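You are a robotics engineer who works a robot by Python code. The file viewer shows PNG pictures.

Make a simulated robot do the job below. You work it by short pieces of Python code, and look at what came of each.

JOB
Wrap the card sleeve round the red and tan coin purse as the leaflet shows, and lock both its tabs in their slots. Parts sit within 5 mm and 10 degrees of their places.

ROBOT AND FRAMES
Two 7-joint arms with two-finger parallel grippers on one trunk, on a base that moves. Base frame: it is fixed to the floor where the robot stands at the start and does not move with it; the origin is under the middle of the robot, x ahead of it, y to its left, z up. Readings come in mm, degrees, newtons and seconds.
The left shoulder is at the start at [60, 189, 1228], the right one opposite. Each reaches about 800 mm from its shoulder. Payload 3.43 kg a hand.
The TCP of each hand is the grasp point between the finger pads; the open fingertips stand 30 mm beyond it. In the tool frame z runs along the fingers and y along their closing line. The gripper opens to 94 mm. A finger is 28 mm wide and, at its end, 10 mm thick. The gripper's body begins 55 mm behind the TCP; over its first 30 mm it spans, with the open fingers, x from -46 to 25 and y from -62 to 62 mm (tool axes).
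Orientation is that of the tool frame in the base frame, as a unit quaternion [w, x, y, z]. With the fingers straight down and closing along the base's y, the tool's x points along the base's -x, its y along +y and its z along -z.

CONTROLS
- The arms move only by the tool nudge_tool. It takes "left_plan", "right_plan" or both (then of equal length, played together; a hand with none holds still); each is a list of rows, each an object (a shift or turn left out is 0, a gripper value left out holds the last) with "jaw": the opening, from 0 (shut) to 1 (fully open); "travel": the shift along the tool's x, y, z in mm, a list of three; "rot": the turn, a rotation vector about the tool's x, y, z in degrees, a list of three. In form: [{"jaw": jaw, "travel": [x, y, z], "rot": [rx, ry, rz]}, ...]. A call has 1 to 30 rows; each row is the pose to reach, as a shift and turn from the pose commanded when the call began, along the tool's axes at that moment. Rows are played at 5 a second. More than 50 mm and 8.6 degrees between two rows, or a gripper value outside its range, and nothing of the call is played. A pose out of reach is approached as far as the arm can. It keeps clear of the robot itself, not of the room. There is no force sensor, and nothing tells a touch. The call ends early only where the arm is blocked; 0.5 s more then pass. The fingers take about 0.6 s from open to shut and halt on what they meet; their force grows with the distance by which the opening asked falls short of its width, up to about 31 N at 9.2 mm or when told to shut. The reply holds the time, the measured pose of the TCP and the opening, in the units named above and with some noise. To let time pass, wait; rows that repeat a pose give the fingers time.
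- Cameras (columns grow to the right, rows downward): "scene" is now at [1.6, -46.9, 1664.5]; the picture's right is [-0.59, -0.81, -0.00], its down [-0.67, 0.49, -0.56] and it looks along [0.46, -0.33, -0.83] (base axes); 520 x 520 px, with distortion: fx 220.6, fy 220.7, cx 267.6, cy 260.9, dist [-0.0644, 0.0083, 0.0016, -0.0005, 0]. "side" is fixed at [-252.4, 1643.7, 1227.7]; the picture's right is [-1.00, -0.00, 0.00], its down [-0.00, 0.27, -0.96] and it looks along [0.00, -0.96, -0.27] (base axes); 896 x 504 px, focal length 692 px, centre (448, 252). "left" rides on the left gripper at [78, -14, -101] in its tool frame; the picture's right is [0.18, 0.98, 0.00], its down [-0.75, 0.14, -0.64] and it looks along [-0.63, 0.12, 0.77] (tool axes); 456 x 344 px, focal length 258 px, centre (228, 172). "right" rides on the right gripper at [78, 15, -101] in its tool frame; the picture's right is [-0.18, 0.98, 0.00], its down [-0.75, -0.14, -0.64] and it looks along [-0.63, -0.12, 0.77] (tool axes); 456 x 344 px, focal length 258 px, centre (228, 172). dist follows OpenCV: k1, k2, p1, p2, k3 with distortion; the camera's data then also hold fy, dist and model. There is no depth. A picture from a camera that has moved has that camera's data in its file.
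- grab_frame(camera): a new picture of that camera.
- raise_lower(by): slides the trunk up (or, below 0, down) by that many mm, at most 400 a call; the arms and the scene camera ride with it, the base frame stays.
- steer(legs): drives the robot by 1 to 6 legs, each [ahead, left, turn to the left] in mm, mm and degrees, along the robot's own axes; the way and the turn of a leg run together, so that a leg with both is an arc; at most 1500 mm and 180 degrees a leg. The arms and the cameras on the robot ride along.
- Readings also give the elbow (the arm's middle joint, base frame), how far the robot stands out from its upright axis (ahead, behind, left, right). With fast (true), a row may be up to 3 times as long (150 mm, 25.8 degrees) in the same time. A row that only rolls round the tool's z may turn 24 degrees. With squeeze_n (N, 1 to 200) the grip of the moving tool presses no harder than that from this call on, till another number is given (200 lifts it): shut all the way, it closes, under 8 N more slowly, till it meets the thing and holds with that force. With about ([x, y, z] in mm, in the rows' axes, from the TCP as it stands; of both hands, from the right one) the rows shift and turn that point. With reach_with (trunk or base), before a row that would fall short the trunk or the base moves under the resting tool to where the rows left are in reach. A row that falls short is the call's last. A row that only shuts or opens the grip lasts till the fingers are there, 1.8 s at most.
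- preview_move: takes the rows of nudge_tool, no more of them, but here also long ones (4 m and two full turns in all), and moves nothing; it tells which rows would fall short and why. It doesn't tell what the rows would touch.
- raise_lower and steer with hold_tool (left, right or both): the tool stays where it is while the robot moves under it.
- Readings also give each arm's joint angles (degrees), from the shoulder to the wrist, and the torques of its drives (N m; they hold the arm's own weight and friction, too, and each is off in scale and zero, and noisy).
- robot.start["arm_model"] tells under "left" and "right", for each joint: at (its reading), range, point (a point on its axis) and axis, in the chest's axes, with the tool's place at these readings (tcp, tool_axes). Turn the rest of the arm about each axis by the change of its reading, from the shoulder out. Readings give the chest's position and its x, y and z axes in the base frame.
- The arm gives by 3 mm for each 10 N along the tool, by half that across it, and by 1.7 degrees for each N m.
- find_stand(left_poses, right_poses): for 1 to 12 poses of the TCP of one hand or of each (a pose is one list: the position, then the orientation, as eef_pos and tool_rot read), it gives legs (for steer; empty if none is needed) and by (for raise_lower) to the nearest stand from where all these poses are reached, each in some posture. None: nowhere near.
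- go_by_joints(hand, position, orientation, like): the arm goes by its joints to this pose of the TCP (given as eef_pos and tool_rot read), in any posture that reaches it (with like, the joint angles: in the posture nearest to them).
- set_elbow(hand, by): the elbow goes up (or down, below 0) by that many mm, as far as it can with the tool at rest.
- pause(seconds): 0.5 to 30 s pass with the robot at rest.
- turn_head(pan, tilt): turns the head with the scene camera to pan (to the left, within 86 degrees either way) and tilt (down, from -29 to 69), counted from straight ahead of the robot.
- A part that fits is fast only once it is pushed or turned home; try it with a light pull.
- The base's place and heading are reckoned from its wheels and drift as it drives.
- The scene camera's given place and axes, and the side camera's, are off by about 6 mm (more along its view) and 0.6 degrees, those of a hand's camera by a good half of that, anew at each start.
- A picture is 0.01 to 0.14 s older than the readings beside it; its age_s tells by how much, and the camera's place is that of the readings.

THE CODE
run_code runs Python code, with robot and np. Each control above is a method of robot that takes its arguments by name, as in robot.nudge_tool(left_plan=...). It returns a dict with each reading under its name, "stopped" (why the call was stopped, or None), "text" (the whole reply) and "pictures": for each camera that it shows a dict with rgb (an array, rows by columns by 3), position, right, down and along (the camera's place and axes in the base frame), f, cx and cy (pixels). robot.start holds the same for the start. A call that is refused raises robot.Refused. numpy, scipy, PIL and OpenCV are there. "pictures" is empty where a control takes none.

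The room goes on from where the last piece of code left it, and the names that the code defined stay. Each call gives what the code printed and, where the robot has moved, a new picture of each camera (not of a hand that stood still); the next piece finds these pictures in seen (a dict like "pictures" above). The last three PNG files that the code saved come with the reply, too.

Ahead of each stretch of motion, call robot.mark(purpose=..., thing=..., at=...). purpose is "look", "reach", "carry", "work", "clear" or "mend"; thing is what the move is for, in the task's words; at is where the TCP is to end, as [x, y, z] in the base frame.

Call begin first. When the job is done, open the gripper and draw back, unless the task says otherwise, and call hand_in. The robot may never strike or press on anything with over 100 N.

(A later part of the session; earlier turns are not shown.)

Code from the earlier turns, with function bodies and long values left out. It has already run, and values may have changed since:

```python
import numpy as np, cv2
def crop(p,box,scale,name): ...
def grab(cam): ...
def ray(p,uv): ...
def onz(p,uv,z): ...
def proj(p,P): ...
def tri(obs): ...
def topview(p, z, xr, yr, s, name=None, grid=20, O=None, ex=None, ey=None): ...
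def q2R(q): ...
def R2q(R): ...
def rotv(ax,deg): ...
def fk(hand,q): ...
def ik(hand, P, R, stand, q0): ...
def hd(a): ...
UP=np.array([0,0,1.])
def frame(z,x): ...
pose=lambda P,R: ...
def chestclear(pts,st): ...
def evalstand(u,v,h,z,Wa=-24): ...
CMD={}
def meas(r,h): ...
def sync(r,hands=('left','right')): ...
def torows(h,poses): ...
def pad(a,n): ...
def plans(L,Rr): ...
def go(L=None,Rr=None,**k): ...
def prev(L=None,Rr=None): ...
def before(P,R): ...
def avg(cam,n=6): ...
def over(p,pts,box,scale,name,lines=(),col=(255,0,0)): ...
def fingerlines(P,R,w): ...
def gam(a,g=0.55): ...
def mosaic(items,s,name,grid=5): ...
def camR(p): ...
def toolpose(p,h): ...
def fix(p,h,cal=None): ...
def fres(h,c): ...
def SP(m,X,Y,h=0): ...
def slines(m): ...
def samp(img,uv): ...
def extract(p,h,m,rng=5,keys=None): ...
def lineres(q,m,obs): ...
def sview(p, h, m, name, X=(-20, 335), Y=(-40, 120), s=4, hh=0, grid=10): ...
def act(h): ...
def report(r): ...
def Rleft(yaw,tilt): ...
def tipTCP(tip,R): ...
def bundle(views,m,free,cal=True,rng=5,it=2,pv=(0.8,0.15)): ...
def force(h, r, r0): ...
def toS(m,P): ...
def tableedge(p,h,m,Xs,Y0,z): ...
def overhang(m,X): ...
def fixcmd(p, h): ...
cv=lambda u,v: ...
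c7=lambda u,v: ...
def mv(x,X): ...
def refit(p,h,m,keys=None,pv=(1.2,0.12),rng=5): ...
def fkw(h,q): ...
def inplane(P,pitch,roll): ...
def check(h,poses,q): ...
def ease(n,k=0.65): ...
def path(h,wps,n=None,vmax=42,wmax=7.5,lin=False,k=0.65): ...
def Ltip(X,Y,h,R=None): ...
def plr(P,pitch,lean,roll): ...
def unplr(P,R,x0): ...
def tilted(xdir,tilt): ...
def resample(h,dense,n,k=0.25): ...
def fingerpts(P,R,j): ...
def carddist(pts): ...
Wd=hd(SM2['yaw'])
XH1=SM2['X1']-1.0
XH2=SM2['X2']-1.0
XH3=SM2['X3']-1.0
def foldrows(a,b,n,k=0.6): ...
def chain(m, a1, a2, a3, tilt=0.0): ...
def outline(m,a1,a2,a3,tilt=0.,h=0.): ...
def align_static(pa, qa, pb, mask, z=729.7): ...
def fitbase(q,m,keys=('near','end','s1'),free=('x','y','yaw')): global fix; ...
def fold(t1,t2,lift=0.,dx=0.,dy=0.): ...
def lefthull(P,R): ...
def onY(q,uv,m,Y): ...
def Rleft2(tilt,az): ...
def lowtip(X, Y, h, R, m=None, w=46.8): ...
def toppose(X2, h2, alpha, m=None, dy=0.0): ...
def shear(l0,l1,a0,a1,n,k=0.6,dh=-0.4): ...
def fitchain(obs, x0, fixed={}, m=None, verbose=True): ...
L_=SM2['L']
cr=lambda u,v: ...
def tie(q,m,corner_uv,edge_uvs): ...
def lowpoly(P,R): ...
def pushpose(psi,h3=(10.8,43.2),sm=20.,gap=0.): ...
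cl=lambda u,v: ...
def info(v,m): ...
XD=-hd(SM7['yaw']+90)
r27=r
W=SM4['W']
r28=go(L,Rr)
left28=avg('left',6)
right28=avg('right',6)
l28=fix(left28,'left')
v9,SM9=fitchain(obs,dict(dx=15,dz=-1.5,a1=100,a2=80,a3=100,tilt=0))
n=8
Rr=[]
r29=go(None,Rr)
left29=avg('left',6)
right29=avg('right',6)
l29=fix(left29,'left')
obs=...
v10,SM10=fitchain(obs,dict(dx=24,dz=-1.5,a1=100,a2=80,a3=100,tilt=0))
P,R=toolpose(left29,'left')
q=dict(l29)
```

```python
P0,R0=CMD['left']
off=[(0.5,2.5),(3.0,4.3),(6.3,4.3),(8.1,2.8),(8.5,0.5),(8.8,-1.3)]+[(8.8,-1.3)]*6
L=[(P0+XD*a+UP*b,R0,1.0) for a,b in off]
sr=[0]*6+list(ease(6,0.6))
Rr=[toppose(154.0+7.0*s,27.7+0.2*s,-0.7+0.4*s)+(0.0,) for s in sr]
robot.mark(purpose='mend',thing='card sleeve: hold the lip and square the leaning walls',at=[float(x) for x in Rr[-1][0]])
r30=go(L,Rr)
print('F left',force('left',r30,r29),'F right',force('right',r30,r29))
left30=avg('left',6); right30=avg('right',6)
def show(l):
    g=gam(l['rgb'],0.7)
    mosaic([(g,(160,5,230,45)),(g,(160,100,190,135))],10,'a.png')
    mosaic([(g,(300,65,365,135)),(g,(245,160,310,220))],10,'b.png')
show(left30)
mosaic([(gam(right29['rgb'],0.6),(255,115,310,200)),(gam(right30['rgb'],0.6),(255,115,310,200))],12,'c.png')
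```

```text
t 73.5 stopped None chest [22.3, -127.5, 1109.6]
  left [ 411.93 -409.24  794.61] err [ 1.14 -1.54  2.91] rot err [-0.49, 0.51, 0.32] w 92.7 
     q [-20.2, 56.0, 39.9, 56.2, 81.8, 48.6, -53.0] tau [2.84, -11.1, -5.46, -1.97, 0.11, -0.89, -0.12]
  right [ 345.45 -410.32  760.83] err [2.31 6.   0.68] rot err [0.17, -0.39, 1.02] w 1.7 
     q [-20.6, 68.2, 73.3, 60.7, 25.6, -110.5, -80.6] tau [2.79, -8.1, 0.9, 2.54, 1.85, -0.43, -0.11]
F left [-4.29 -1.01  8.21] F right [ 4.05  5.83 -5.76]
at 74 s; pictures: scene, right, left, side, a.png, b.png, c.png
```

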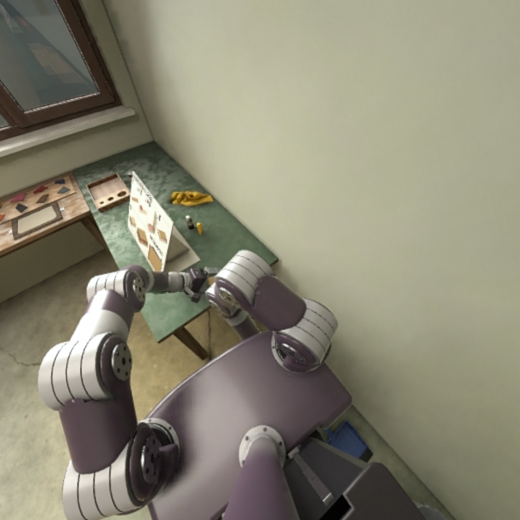

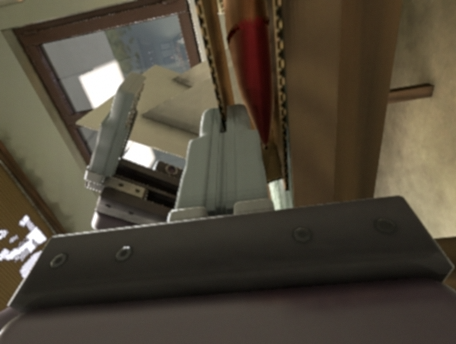

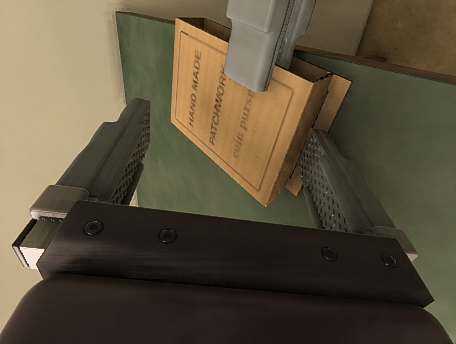

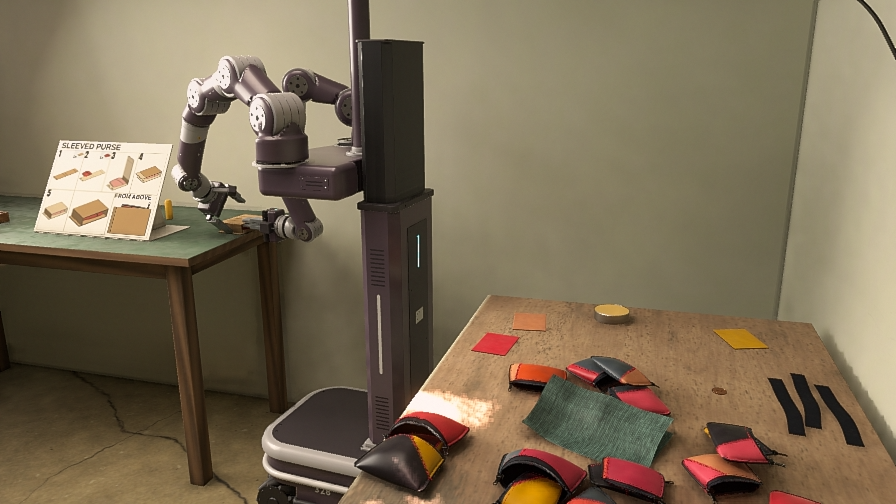

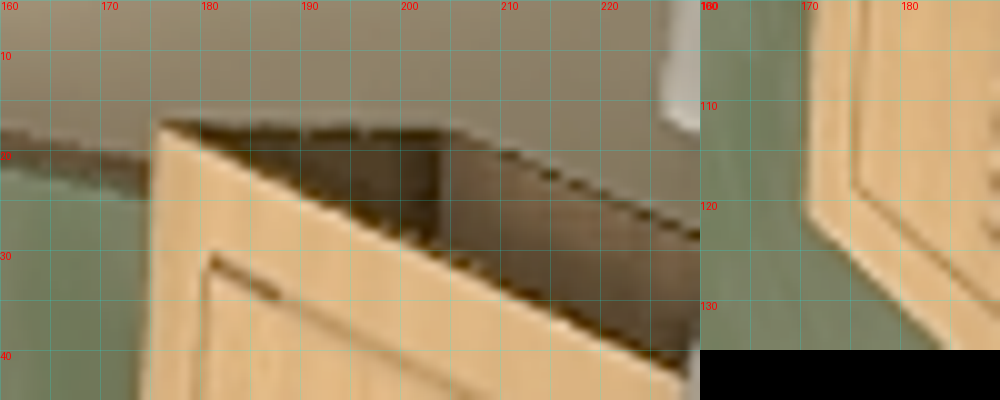

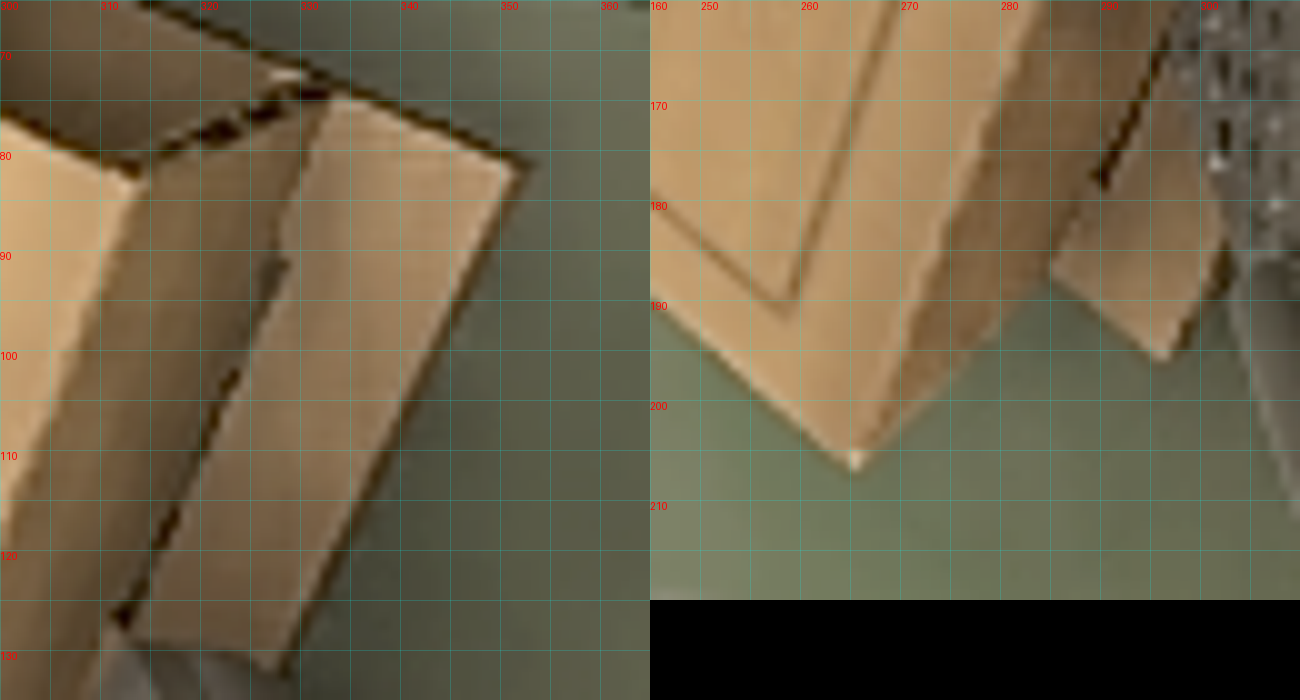

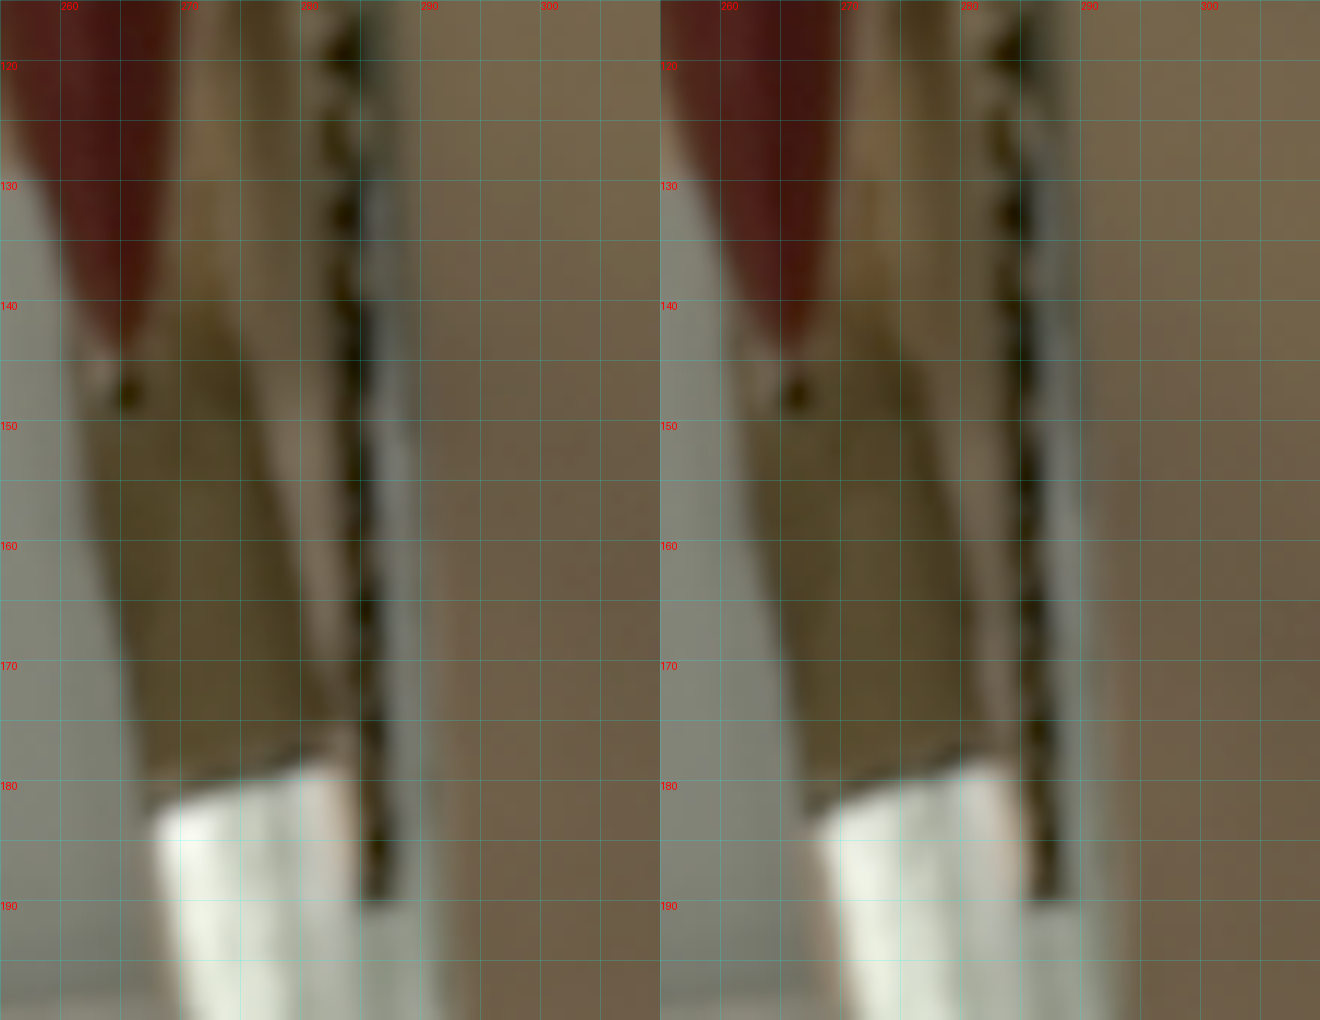

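```python
l30=fix(left30,'left')
obs=[(l30,(351.8,81.7),0,0,0,0),(l30,(296.3,196.4),0,0,W,0),(l30,(329.0,91.0),0,9.4,9.1,0),(l30,(290.6,179.2),0,9.4,W-9.1,0),(l30,(313.0,128.3),0,9.4,32.9,0),
(l30,(333.0,75.0),3,L_,0,-3),(l30,(328.3,73.3),3,L_,0,0),(l30,(175.5,17.0),2,XH2,0,-3),(l30,(170.4,122.0),2,XH2,W,-3),
(l30,(204.6,18.0),0,XH1-1.5,0,0),(l30,(314.5,83.3),3,XH3,0,-3),(l30,(266.6,206.7),3,XH3,W,-3),(l30,(284.8,187.4),3,L_,W,-3)]
v11,SM11=fitchain(obs,dict(dx=24,dz=-1.5,a1=100,a2=80,a3=100,tilt=0)); info(v11,SM11)
P,R=toolpose(left30,'left')
print('low',toS(SM11,P+R@np.array([0,56.8,30])),'up',toS(SM11,P+R@np.array([0,46.8,30])))
for nm,rr_ in (('28',r28),('29',r29),('30',r30)):
    for h in ('left','right'):
        F=force(h,rr_,r27); print(nm,h,'X %.1f Y %.1f Z %.1f'%(F@XD,F@Wd,F[2]))
crop(gam(left30['rgb'],0.7),(150,0,370,225),5,'b.png')
sd=avg('side',8)
crop(sd,(25,130,185,250),8,'a.png')
```

```text
{'dx': (28.26, 0.18), 'dy': (-0.8, 0.14), 'dz': (-1.78, 0.34), 'dyaw': (0.68, 0.08), 'a1': (101.5, 0.4), 'a2': (78.15, 0.49), 'a3': (103.6, 0.41), 'tilt': (0.18, 0.16)} 
res [-0.4, 0.2, 0.2, -0.2, 0.0, 0.4, 0.2, -0.1, -0.1, 0.0, 0.4, -0.6, -0.0, -0.8, -0.3, 0.4, 0.1, -0.5, 0.2, 0.1, 0.1, 0.5, -0.4, 0.3, 0.1, 0.1]
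hinge 3 [ 5.59  0.   28.58] tab end [12.87  0.   -1.93] alpha 0.2
low [-1.32 42.32  0.74] up [ 5.02 42.26  8.48]
28 left X 0.9 Y -2.5 Z 6.6
28 right X -3.2 Y -0.8 Z 0.5
29 left X 3.1 Y 1.8 Z -0.2
29 right X -5.0 Y 1.0 Z 3.4
30 left X 5.8 Y -1.7 Z 8.0
30 right X -12.0 Y 2.2 Z -2.3
at 74 s; pictures: b.png, a.png
```

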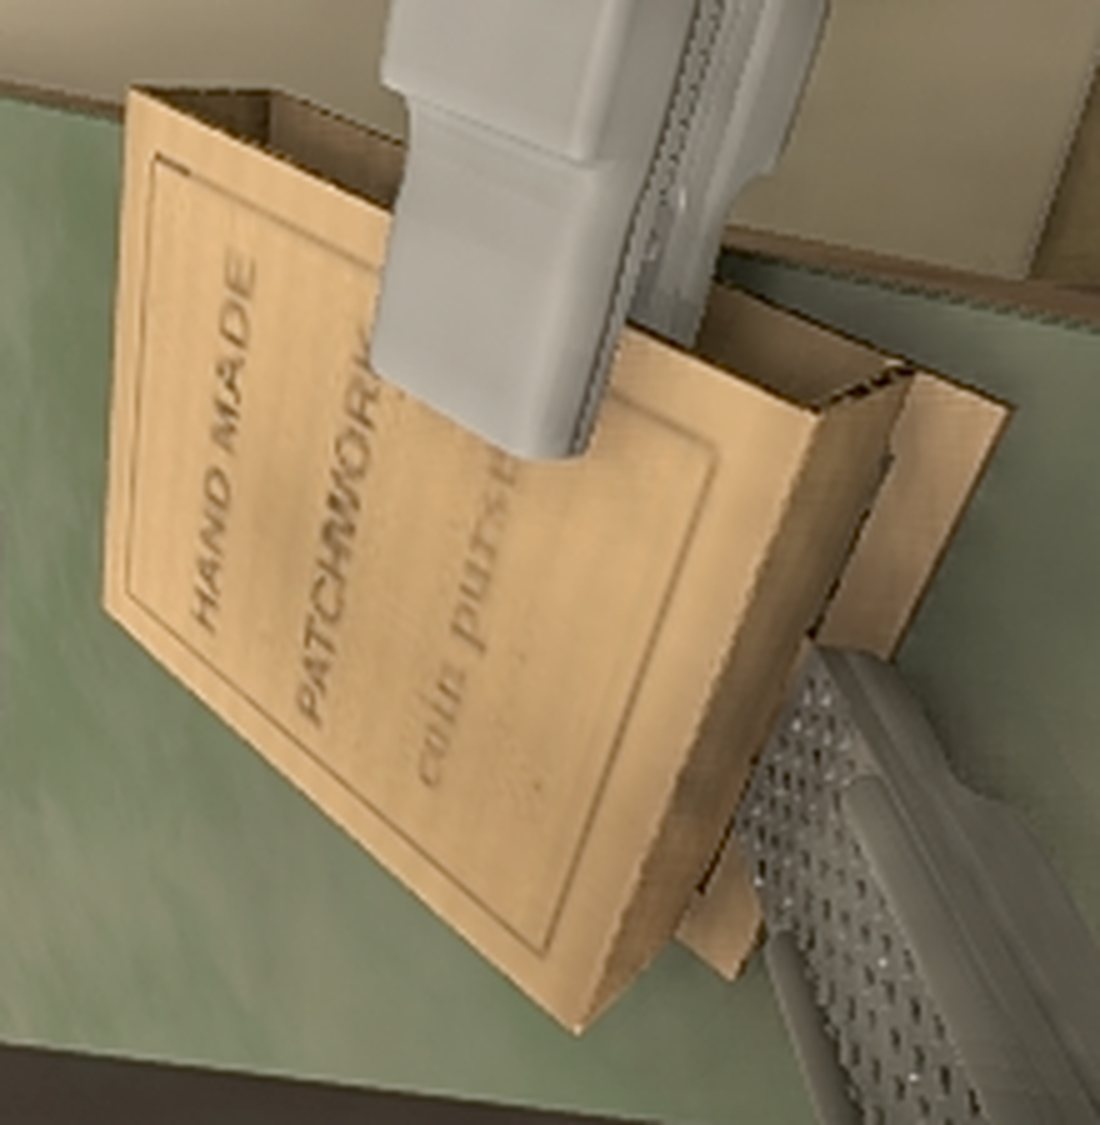

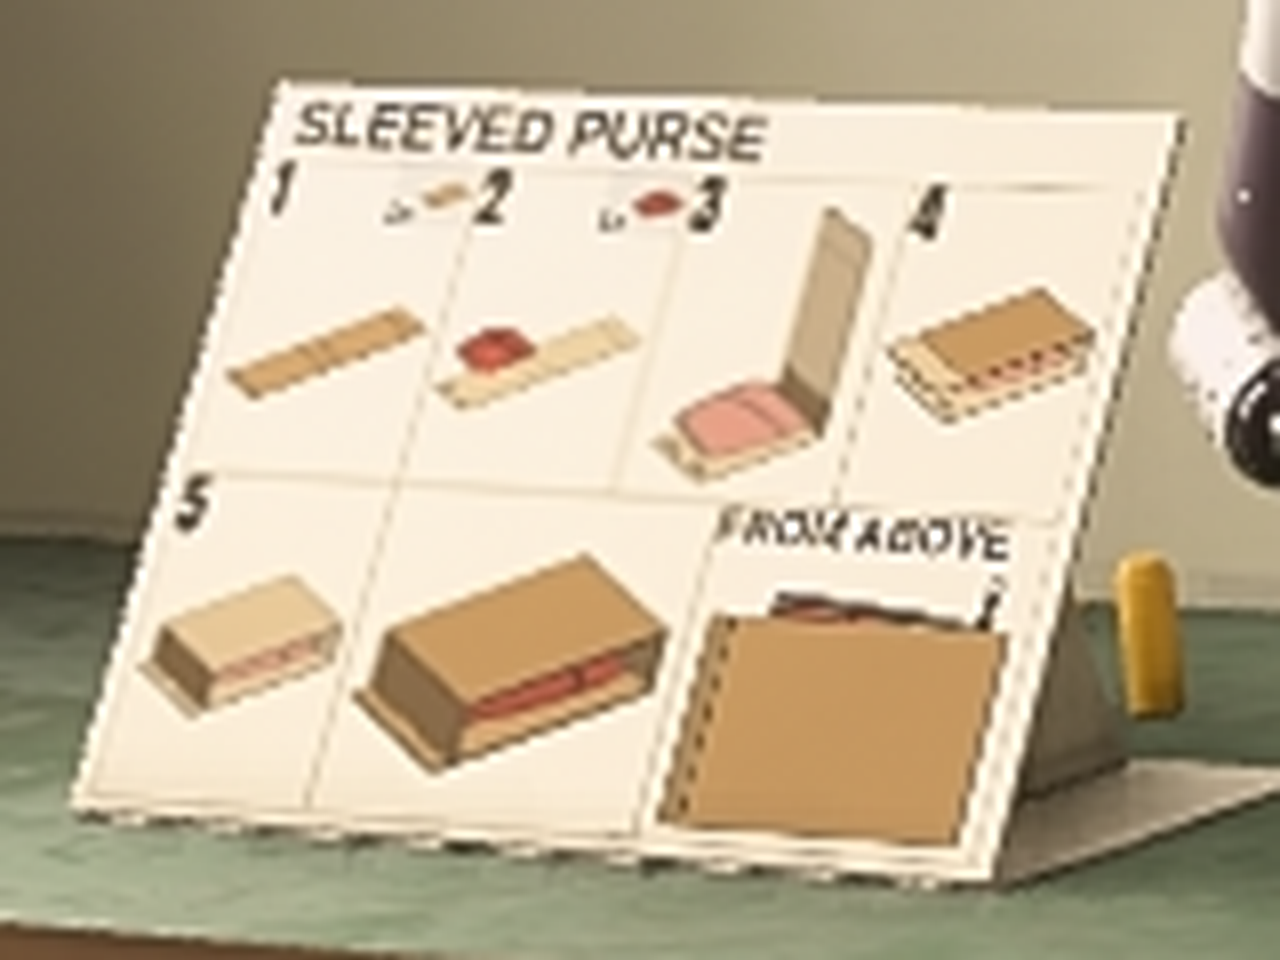

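```python
P0,R0=CMD['left']
offL=[(0,0.8),(-0.5,3.0),(-0.7,4.0),(-0.6,3.5),(-0.2,1.2),(0.1,-0.6)]+[(0.1,-0.6)]*4
L=[(P0+XD*a+UP*b,R0,1.0) for a,b in offL]
pr_=[(158.5,27.9,-0.3),(155.5,27.9,-0.2),(153.5,27.9,0),(153,27.9,0.1),(153,27.9,0.1),(153,27.9,0.2),(153,27.9,0.6),(153,27.9,1.3),(153,27.9,1.9),(153,27.9,2.2)]
Rr=[toppose(*p_)+(0.0,) for p_ in pr_]
robot.mark(purpose='mend',thing='card sleeve: draw the leaning tabs out of their slots',at=[float(x) for x in Rr[-1][0]])
r31=go(L,Rr)
def forces(rr_):
    for h in ('left','right'):
        F=force(h,rr_,r27); print(h,'X %.1f Y %.1f Z %.1f'%(F@XD-(3.1 if h=='left' else -3.1),F@Wd,F[2]))
forces(r31)
left31=avg('left',6); right31=avg('right',6)
show(left31)
mosaic([(gam(right30['rgb'],0.6),(255,115,310,200)),(gam(right31['rgb'],0.6),(255,115,310,200))],12,'c.png')
```

```text
t 76.0 stopped None chest [22.3, -127.1, 1113.3]
  left [ 412.4  -408.38  793.85] err [ 1.64 -0.59  2.74] rot err [0.13, 0.13, 0.24] w 93.5 
     q [-20.2, 56.5, 39.6, 55.9, 81.2, 48.0, -52.6] tau [-0.21, -11.49, -5.57, -2.0, 0.73, 0.05, 0.02]
  right [ 346.92 -406.74  764.85] err [0.4  2.4  0.94] rot err [0.02, -0.26, -0.1] w 1.7 
     q [-23.5, 66.5, 75.7, 58.5, 29.4, -108.4, -77.8] tau [-1.14, -10.44, -1.72, 0.46, -0.01, -1.11, -0.01]
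left X -3.3 Y 0.1 Z 7.3
right X 2.5 Y 0.8 Z -3.3
at 76 s; pictures: scene, right, side, a.png, b.png, c.png
```

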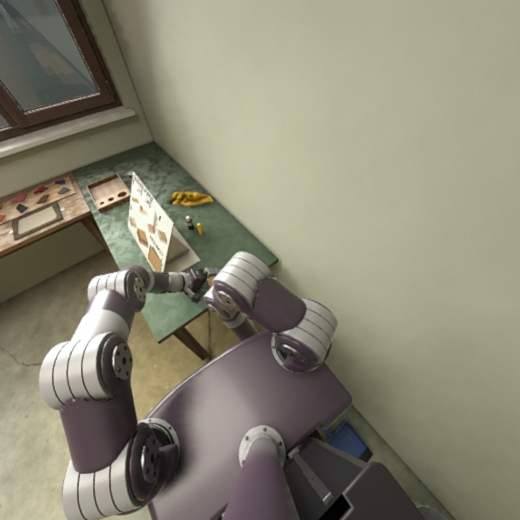

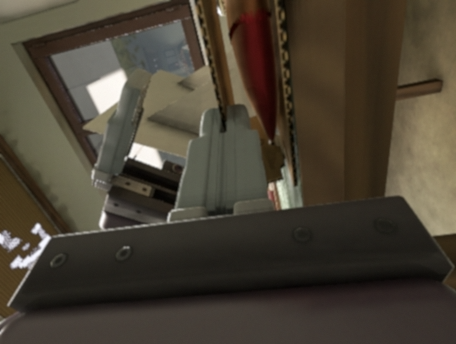

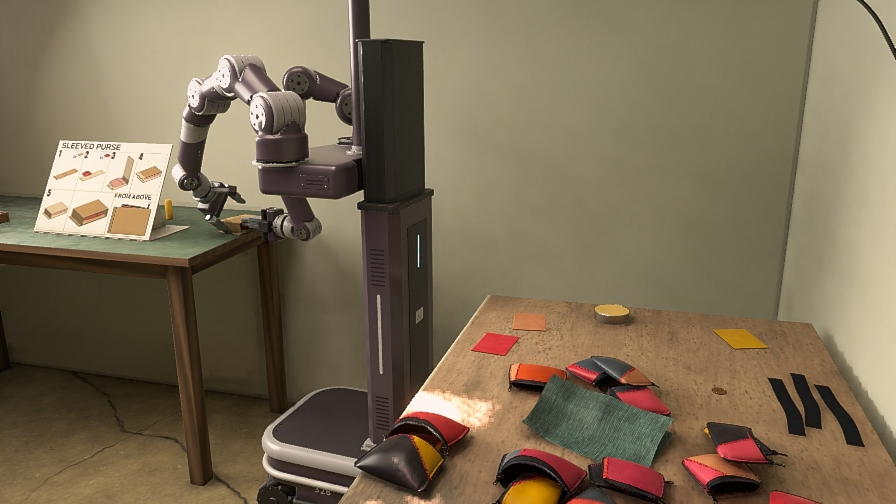

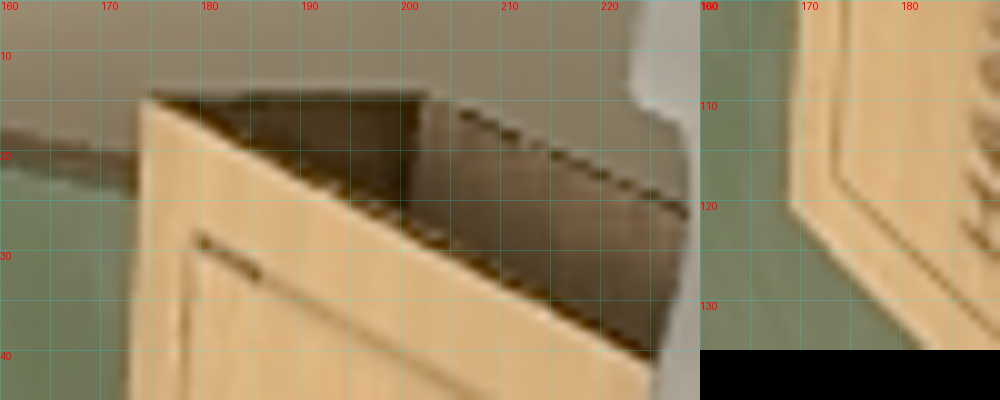

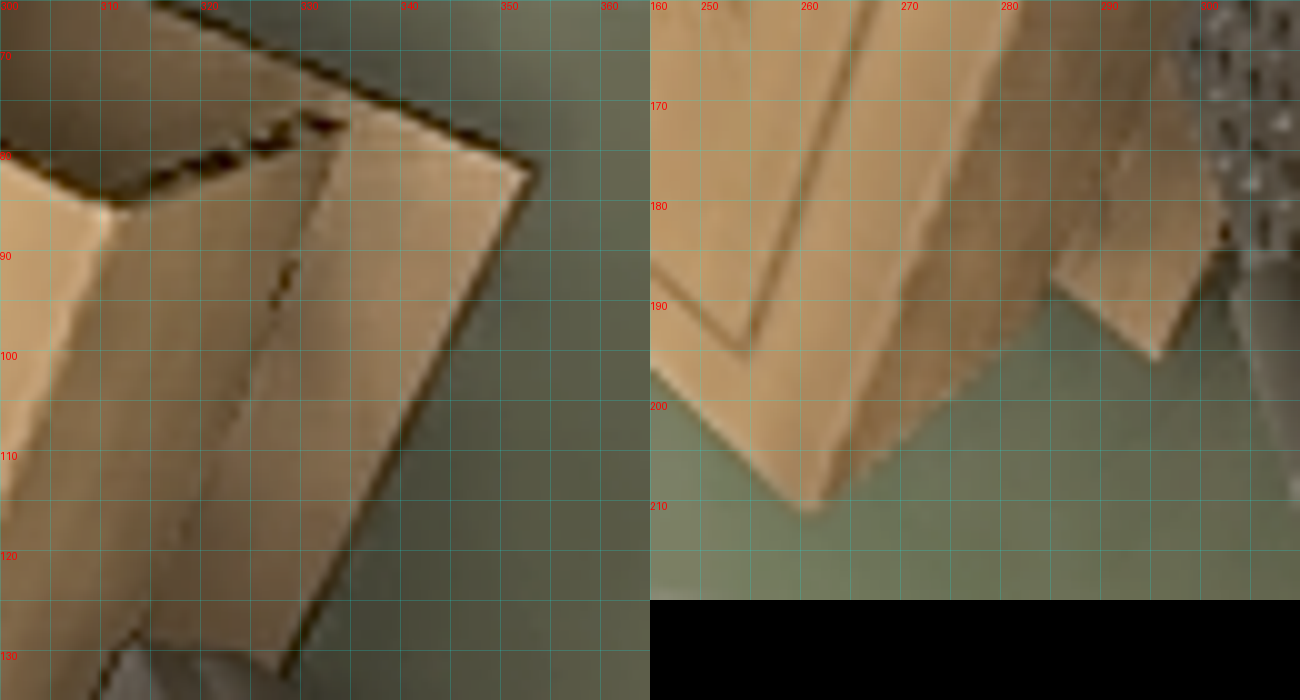

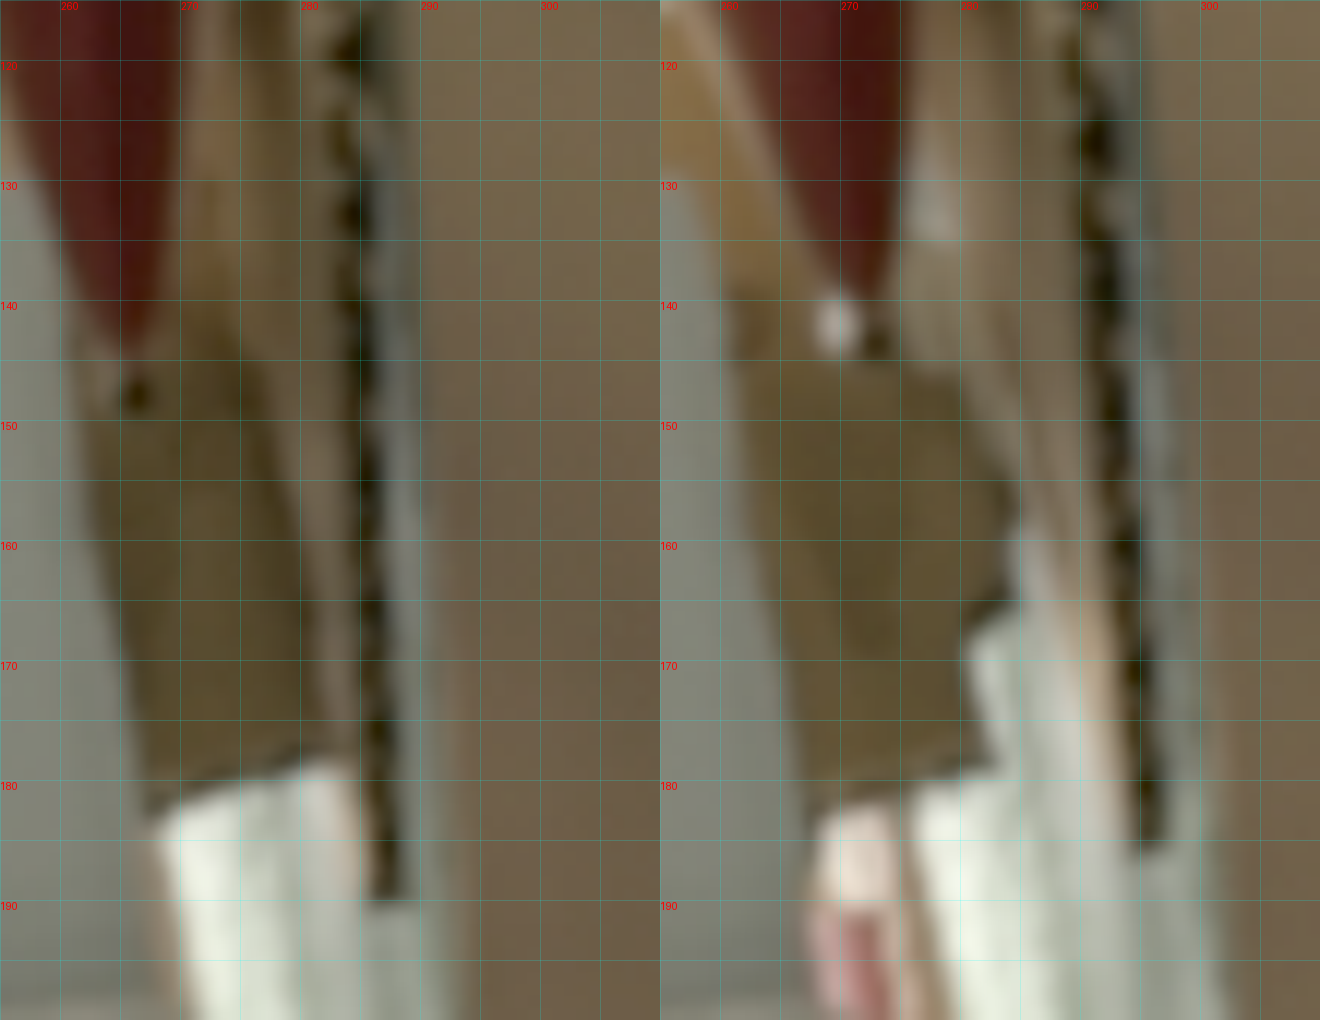

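```python
l31=fix(left31,'left')
obs=[(l31,(353.0,82.3),0,0,0,0),(l31,(295.7,196.4),0,0,W,0),(l31,(329.8,91.3),0,9.4,9.1,0),
(l31,(334.8,78.0),3,L_,0,-3),(l31,(330.0,76.0),3,L_,0,0),(l31,(174.0,14.3),2,XH2,0,-3),(l31,(168.8,120.8),2,XH2,W,-3),
(l31,(202.8,14.3),0,XH1-1.5,0,0),(l31,(312.5,86.7),3,XH3,0,-3),(l31,(262.0,211.0),3,XH3,W,-3)]
v12,SM12=fitchain(obs,dict(dx=24,dz=-1.5,a1=100,a2=80,a3=100,tilt=0)); info(v12,SM12)
P,R=toolpose(left31,'left')
print('low',toS(SM12,P+R@np.array([0,56.8,30])),'up',toS(SM12,P+R@np.array([0,46.8,30])))
q=dict(l31); q['rgb']=gam(l31['rgb'],0.7)
over(q,[],(250,45,370,225),7,'a.png',outline(SM12,v12['a1'],v12['a2'],v12['a3'],v12['tilt'],-3))
crop(q,(250,45,370,225),7,'b.png')
crop(gam(right31['rgb'],0.7),(170,0,400,210),5,'c.png')
```

```text
{'dx': (25.28, 0.2), 'dy': (-0.88, 0.14), 'dz': (-1.53, 0.41), 'dyaw': (-0.37, 0.08), 'a1': (103.75, 0.43), 'a2': (73.51, 0.54), 'a3': (101.82, 0.43), 'tilt': (0.41, 0.18)} 
res [-0.2, 0.2, -0.0, -0.3, 0.0, 0.4, 0.4, -0.4, -0.0, -0.6, 0.0, 0.1, -0.0, -0.3, 0.0, 0.4, -0.1, 0.2, -0.2, 0.3]
hinge 3 [ 4.41 -0.   33.38] tab end [ 9.58 -0.    2.45] alpha 2.3
low [-0.88 42.54 -0.1 ] up [ 5.55 42.58  7.56]
at 76 s; pictures: a.png, b.png, c.png
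```

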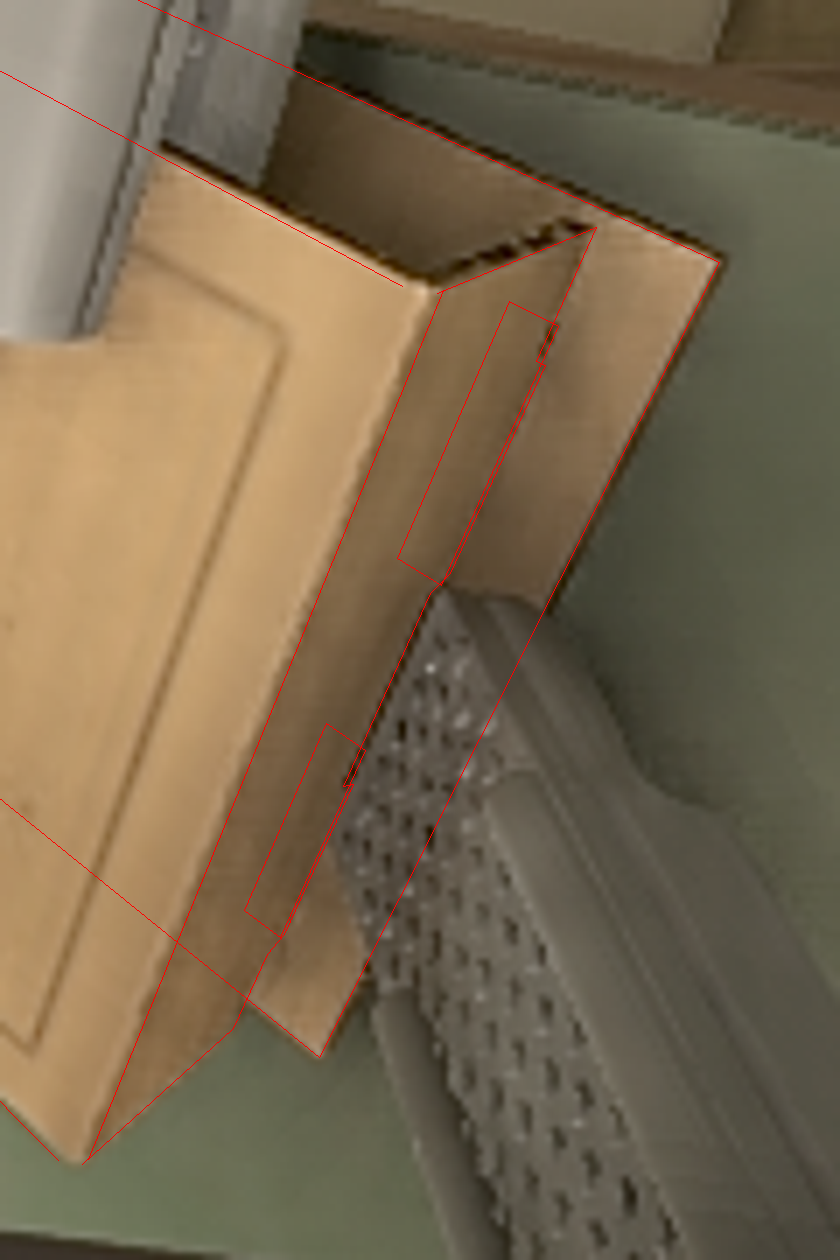

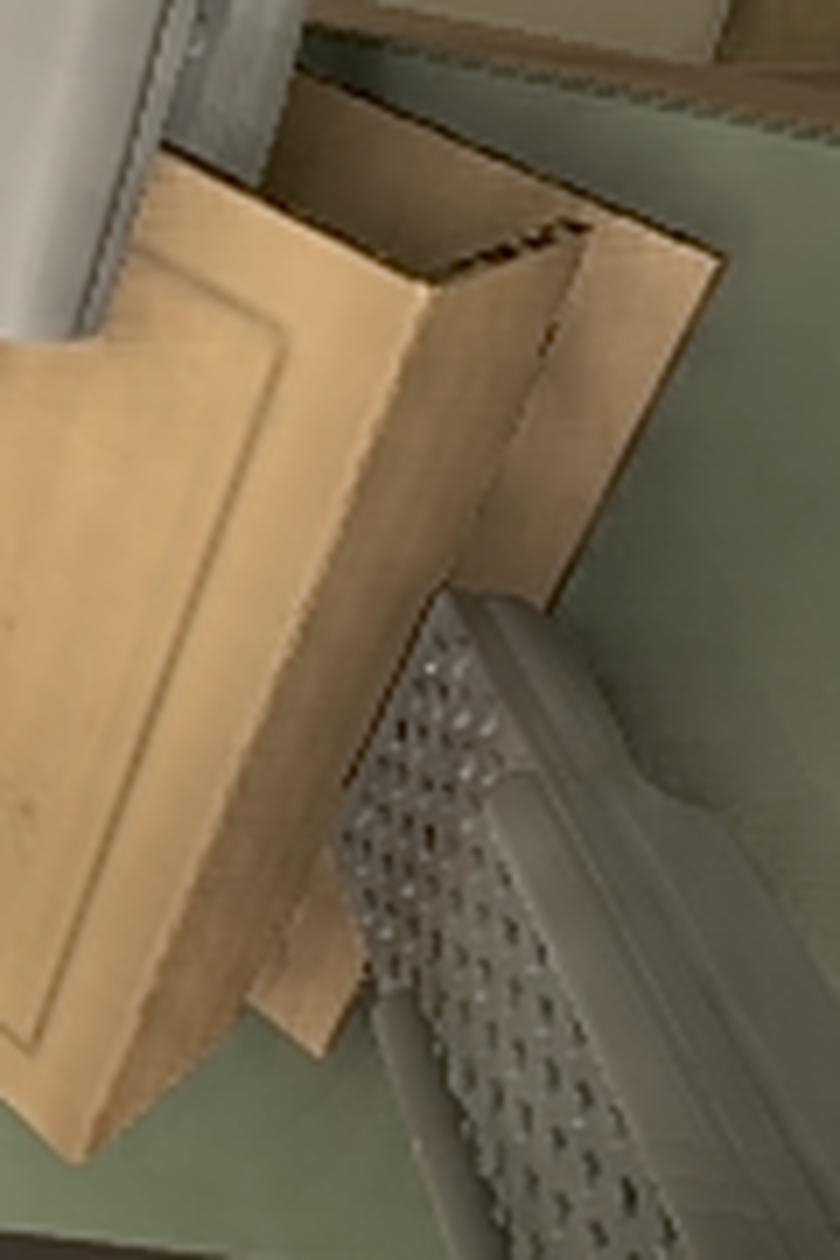

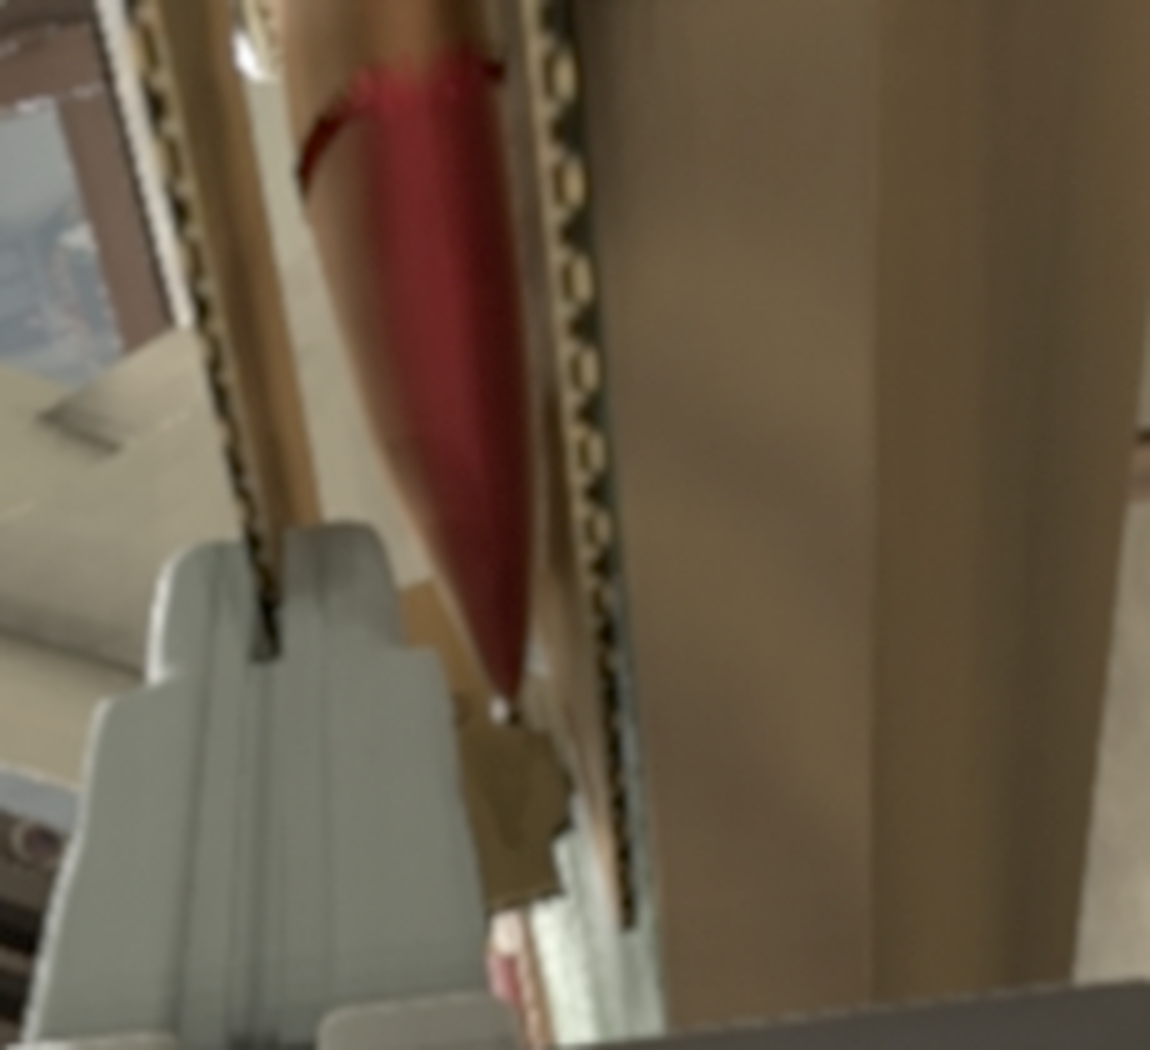

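```python
P0,R0=CMD['left']
offL=[(0,2.0),(0.3,4.3),(1.8,4.8),(2.9,3.6),(3.2,1.3),(3.3,-0.3)]+[(3.3,-0.3)]*7
L=[(P0+XD*a+UP*b,R0,1.0) for a,b in offL]
sr=[0]*6+list(ease(7,0.6))
Rr=[toppose(153.0+10.5*s,27.9+0.2*s,2.2)+(0.0,) for s in sr]
robot.mark(purpose='mend',thing='card sleeve: hold the lip and square the walls',at=[float(x) for x in Rr[-1][0]])
r32=go(L,Rr)
forces(r32)
left32=avg('left',6); right32=avg('right',6)
show(left32)
mosaic([(gam(right31['rgb'],0.6),(255,115,310,200)),(gam(right32['rgb'],0.6),(255,115,310,200))],12,'c.png')
```

```text
t 78.8 stopped None chest [21.5, -127.3, 1114.6]
  left [ 412.15 -410.72  794.09] err [2.79 0.06 3.29] rot err [0.09, 0.01, 0.24] w 93.2 
     q [-20.6, 56.6, 40.2, 54.8, 81.1, 47.9, -52.0] tau [0.5, -10.64, -5.86, -2.13, 0.5, -0.19, 0.02]
  right [ 344.2  -416.66  763.83] err [ 2.16  1.98 -0.29] rot err [-0.37, -0.24, 0.16] w 1.7 
     q [-19.4, 65.8, 79.3, 54.8, 24.8, -108.4, -79.9] tau [-0.47, -8.1, -0.53, 1.22, 0.21, -0.55, 0.16]
left X -3.1 Y -1.8 Z 9.5
right X 0.6 Y 1.6 Z 0.9
at 79 s; pictures: scene, right, side, a.png, b.png, c.png
```

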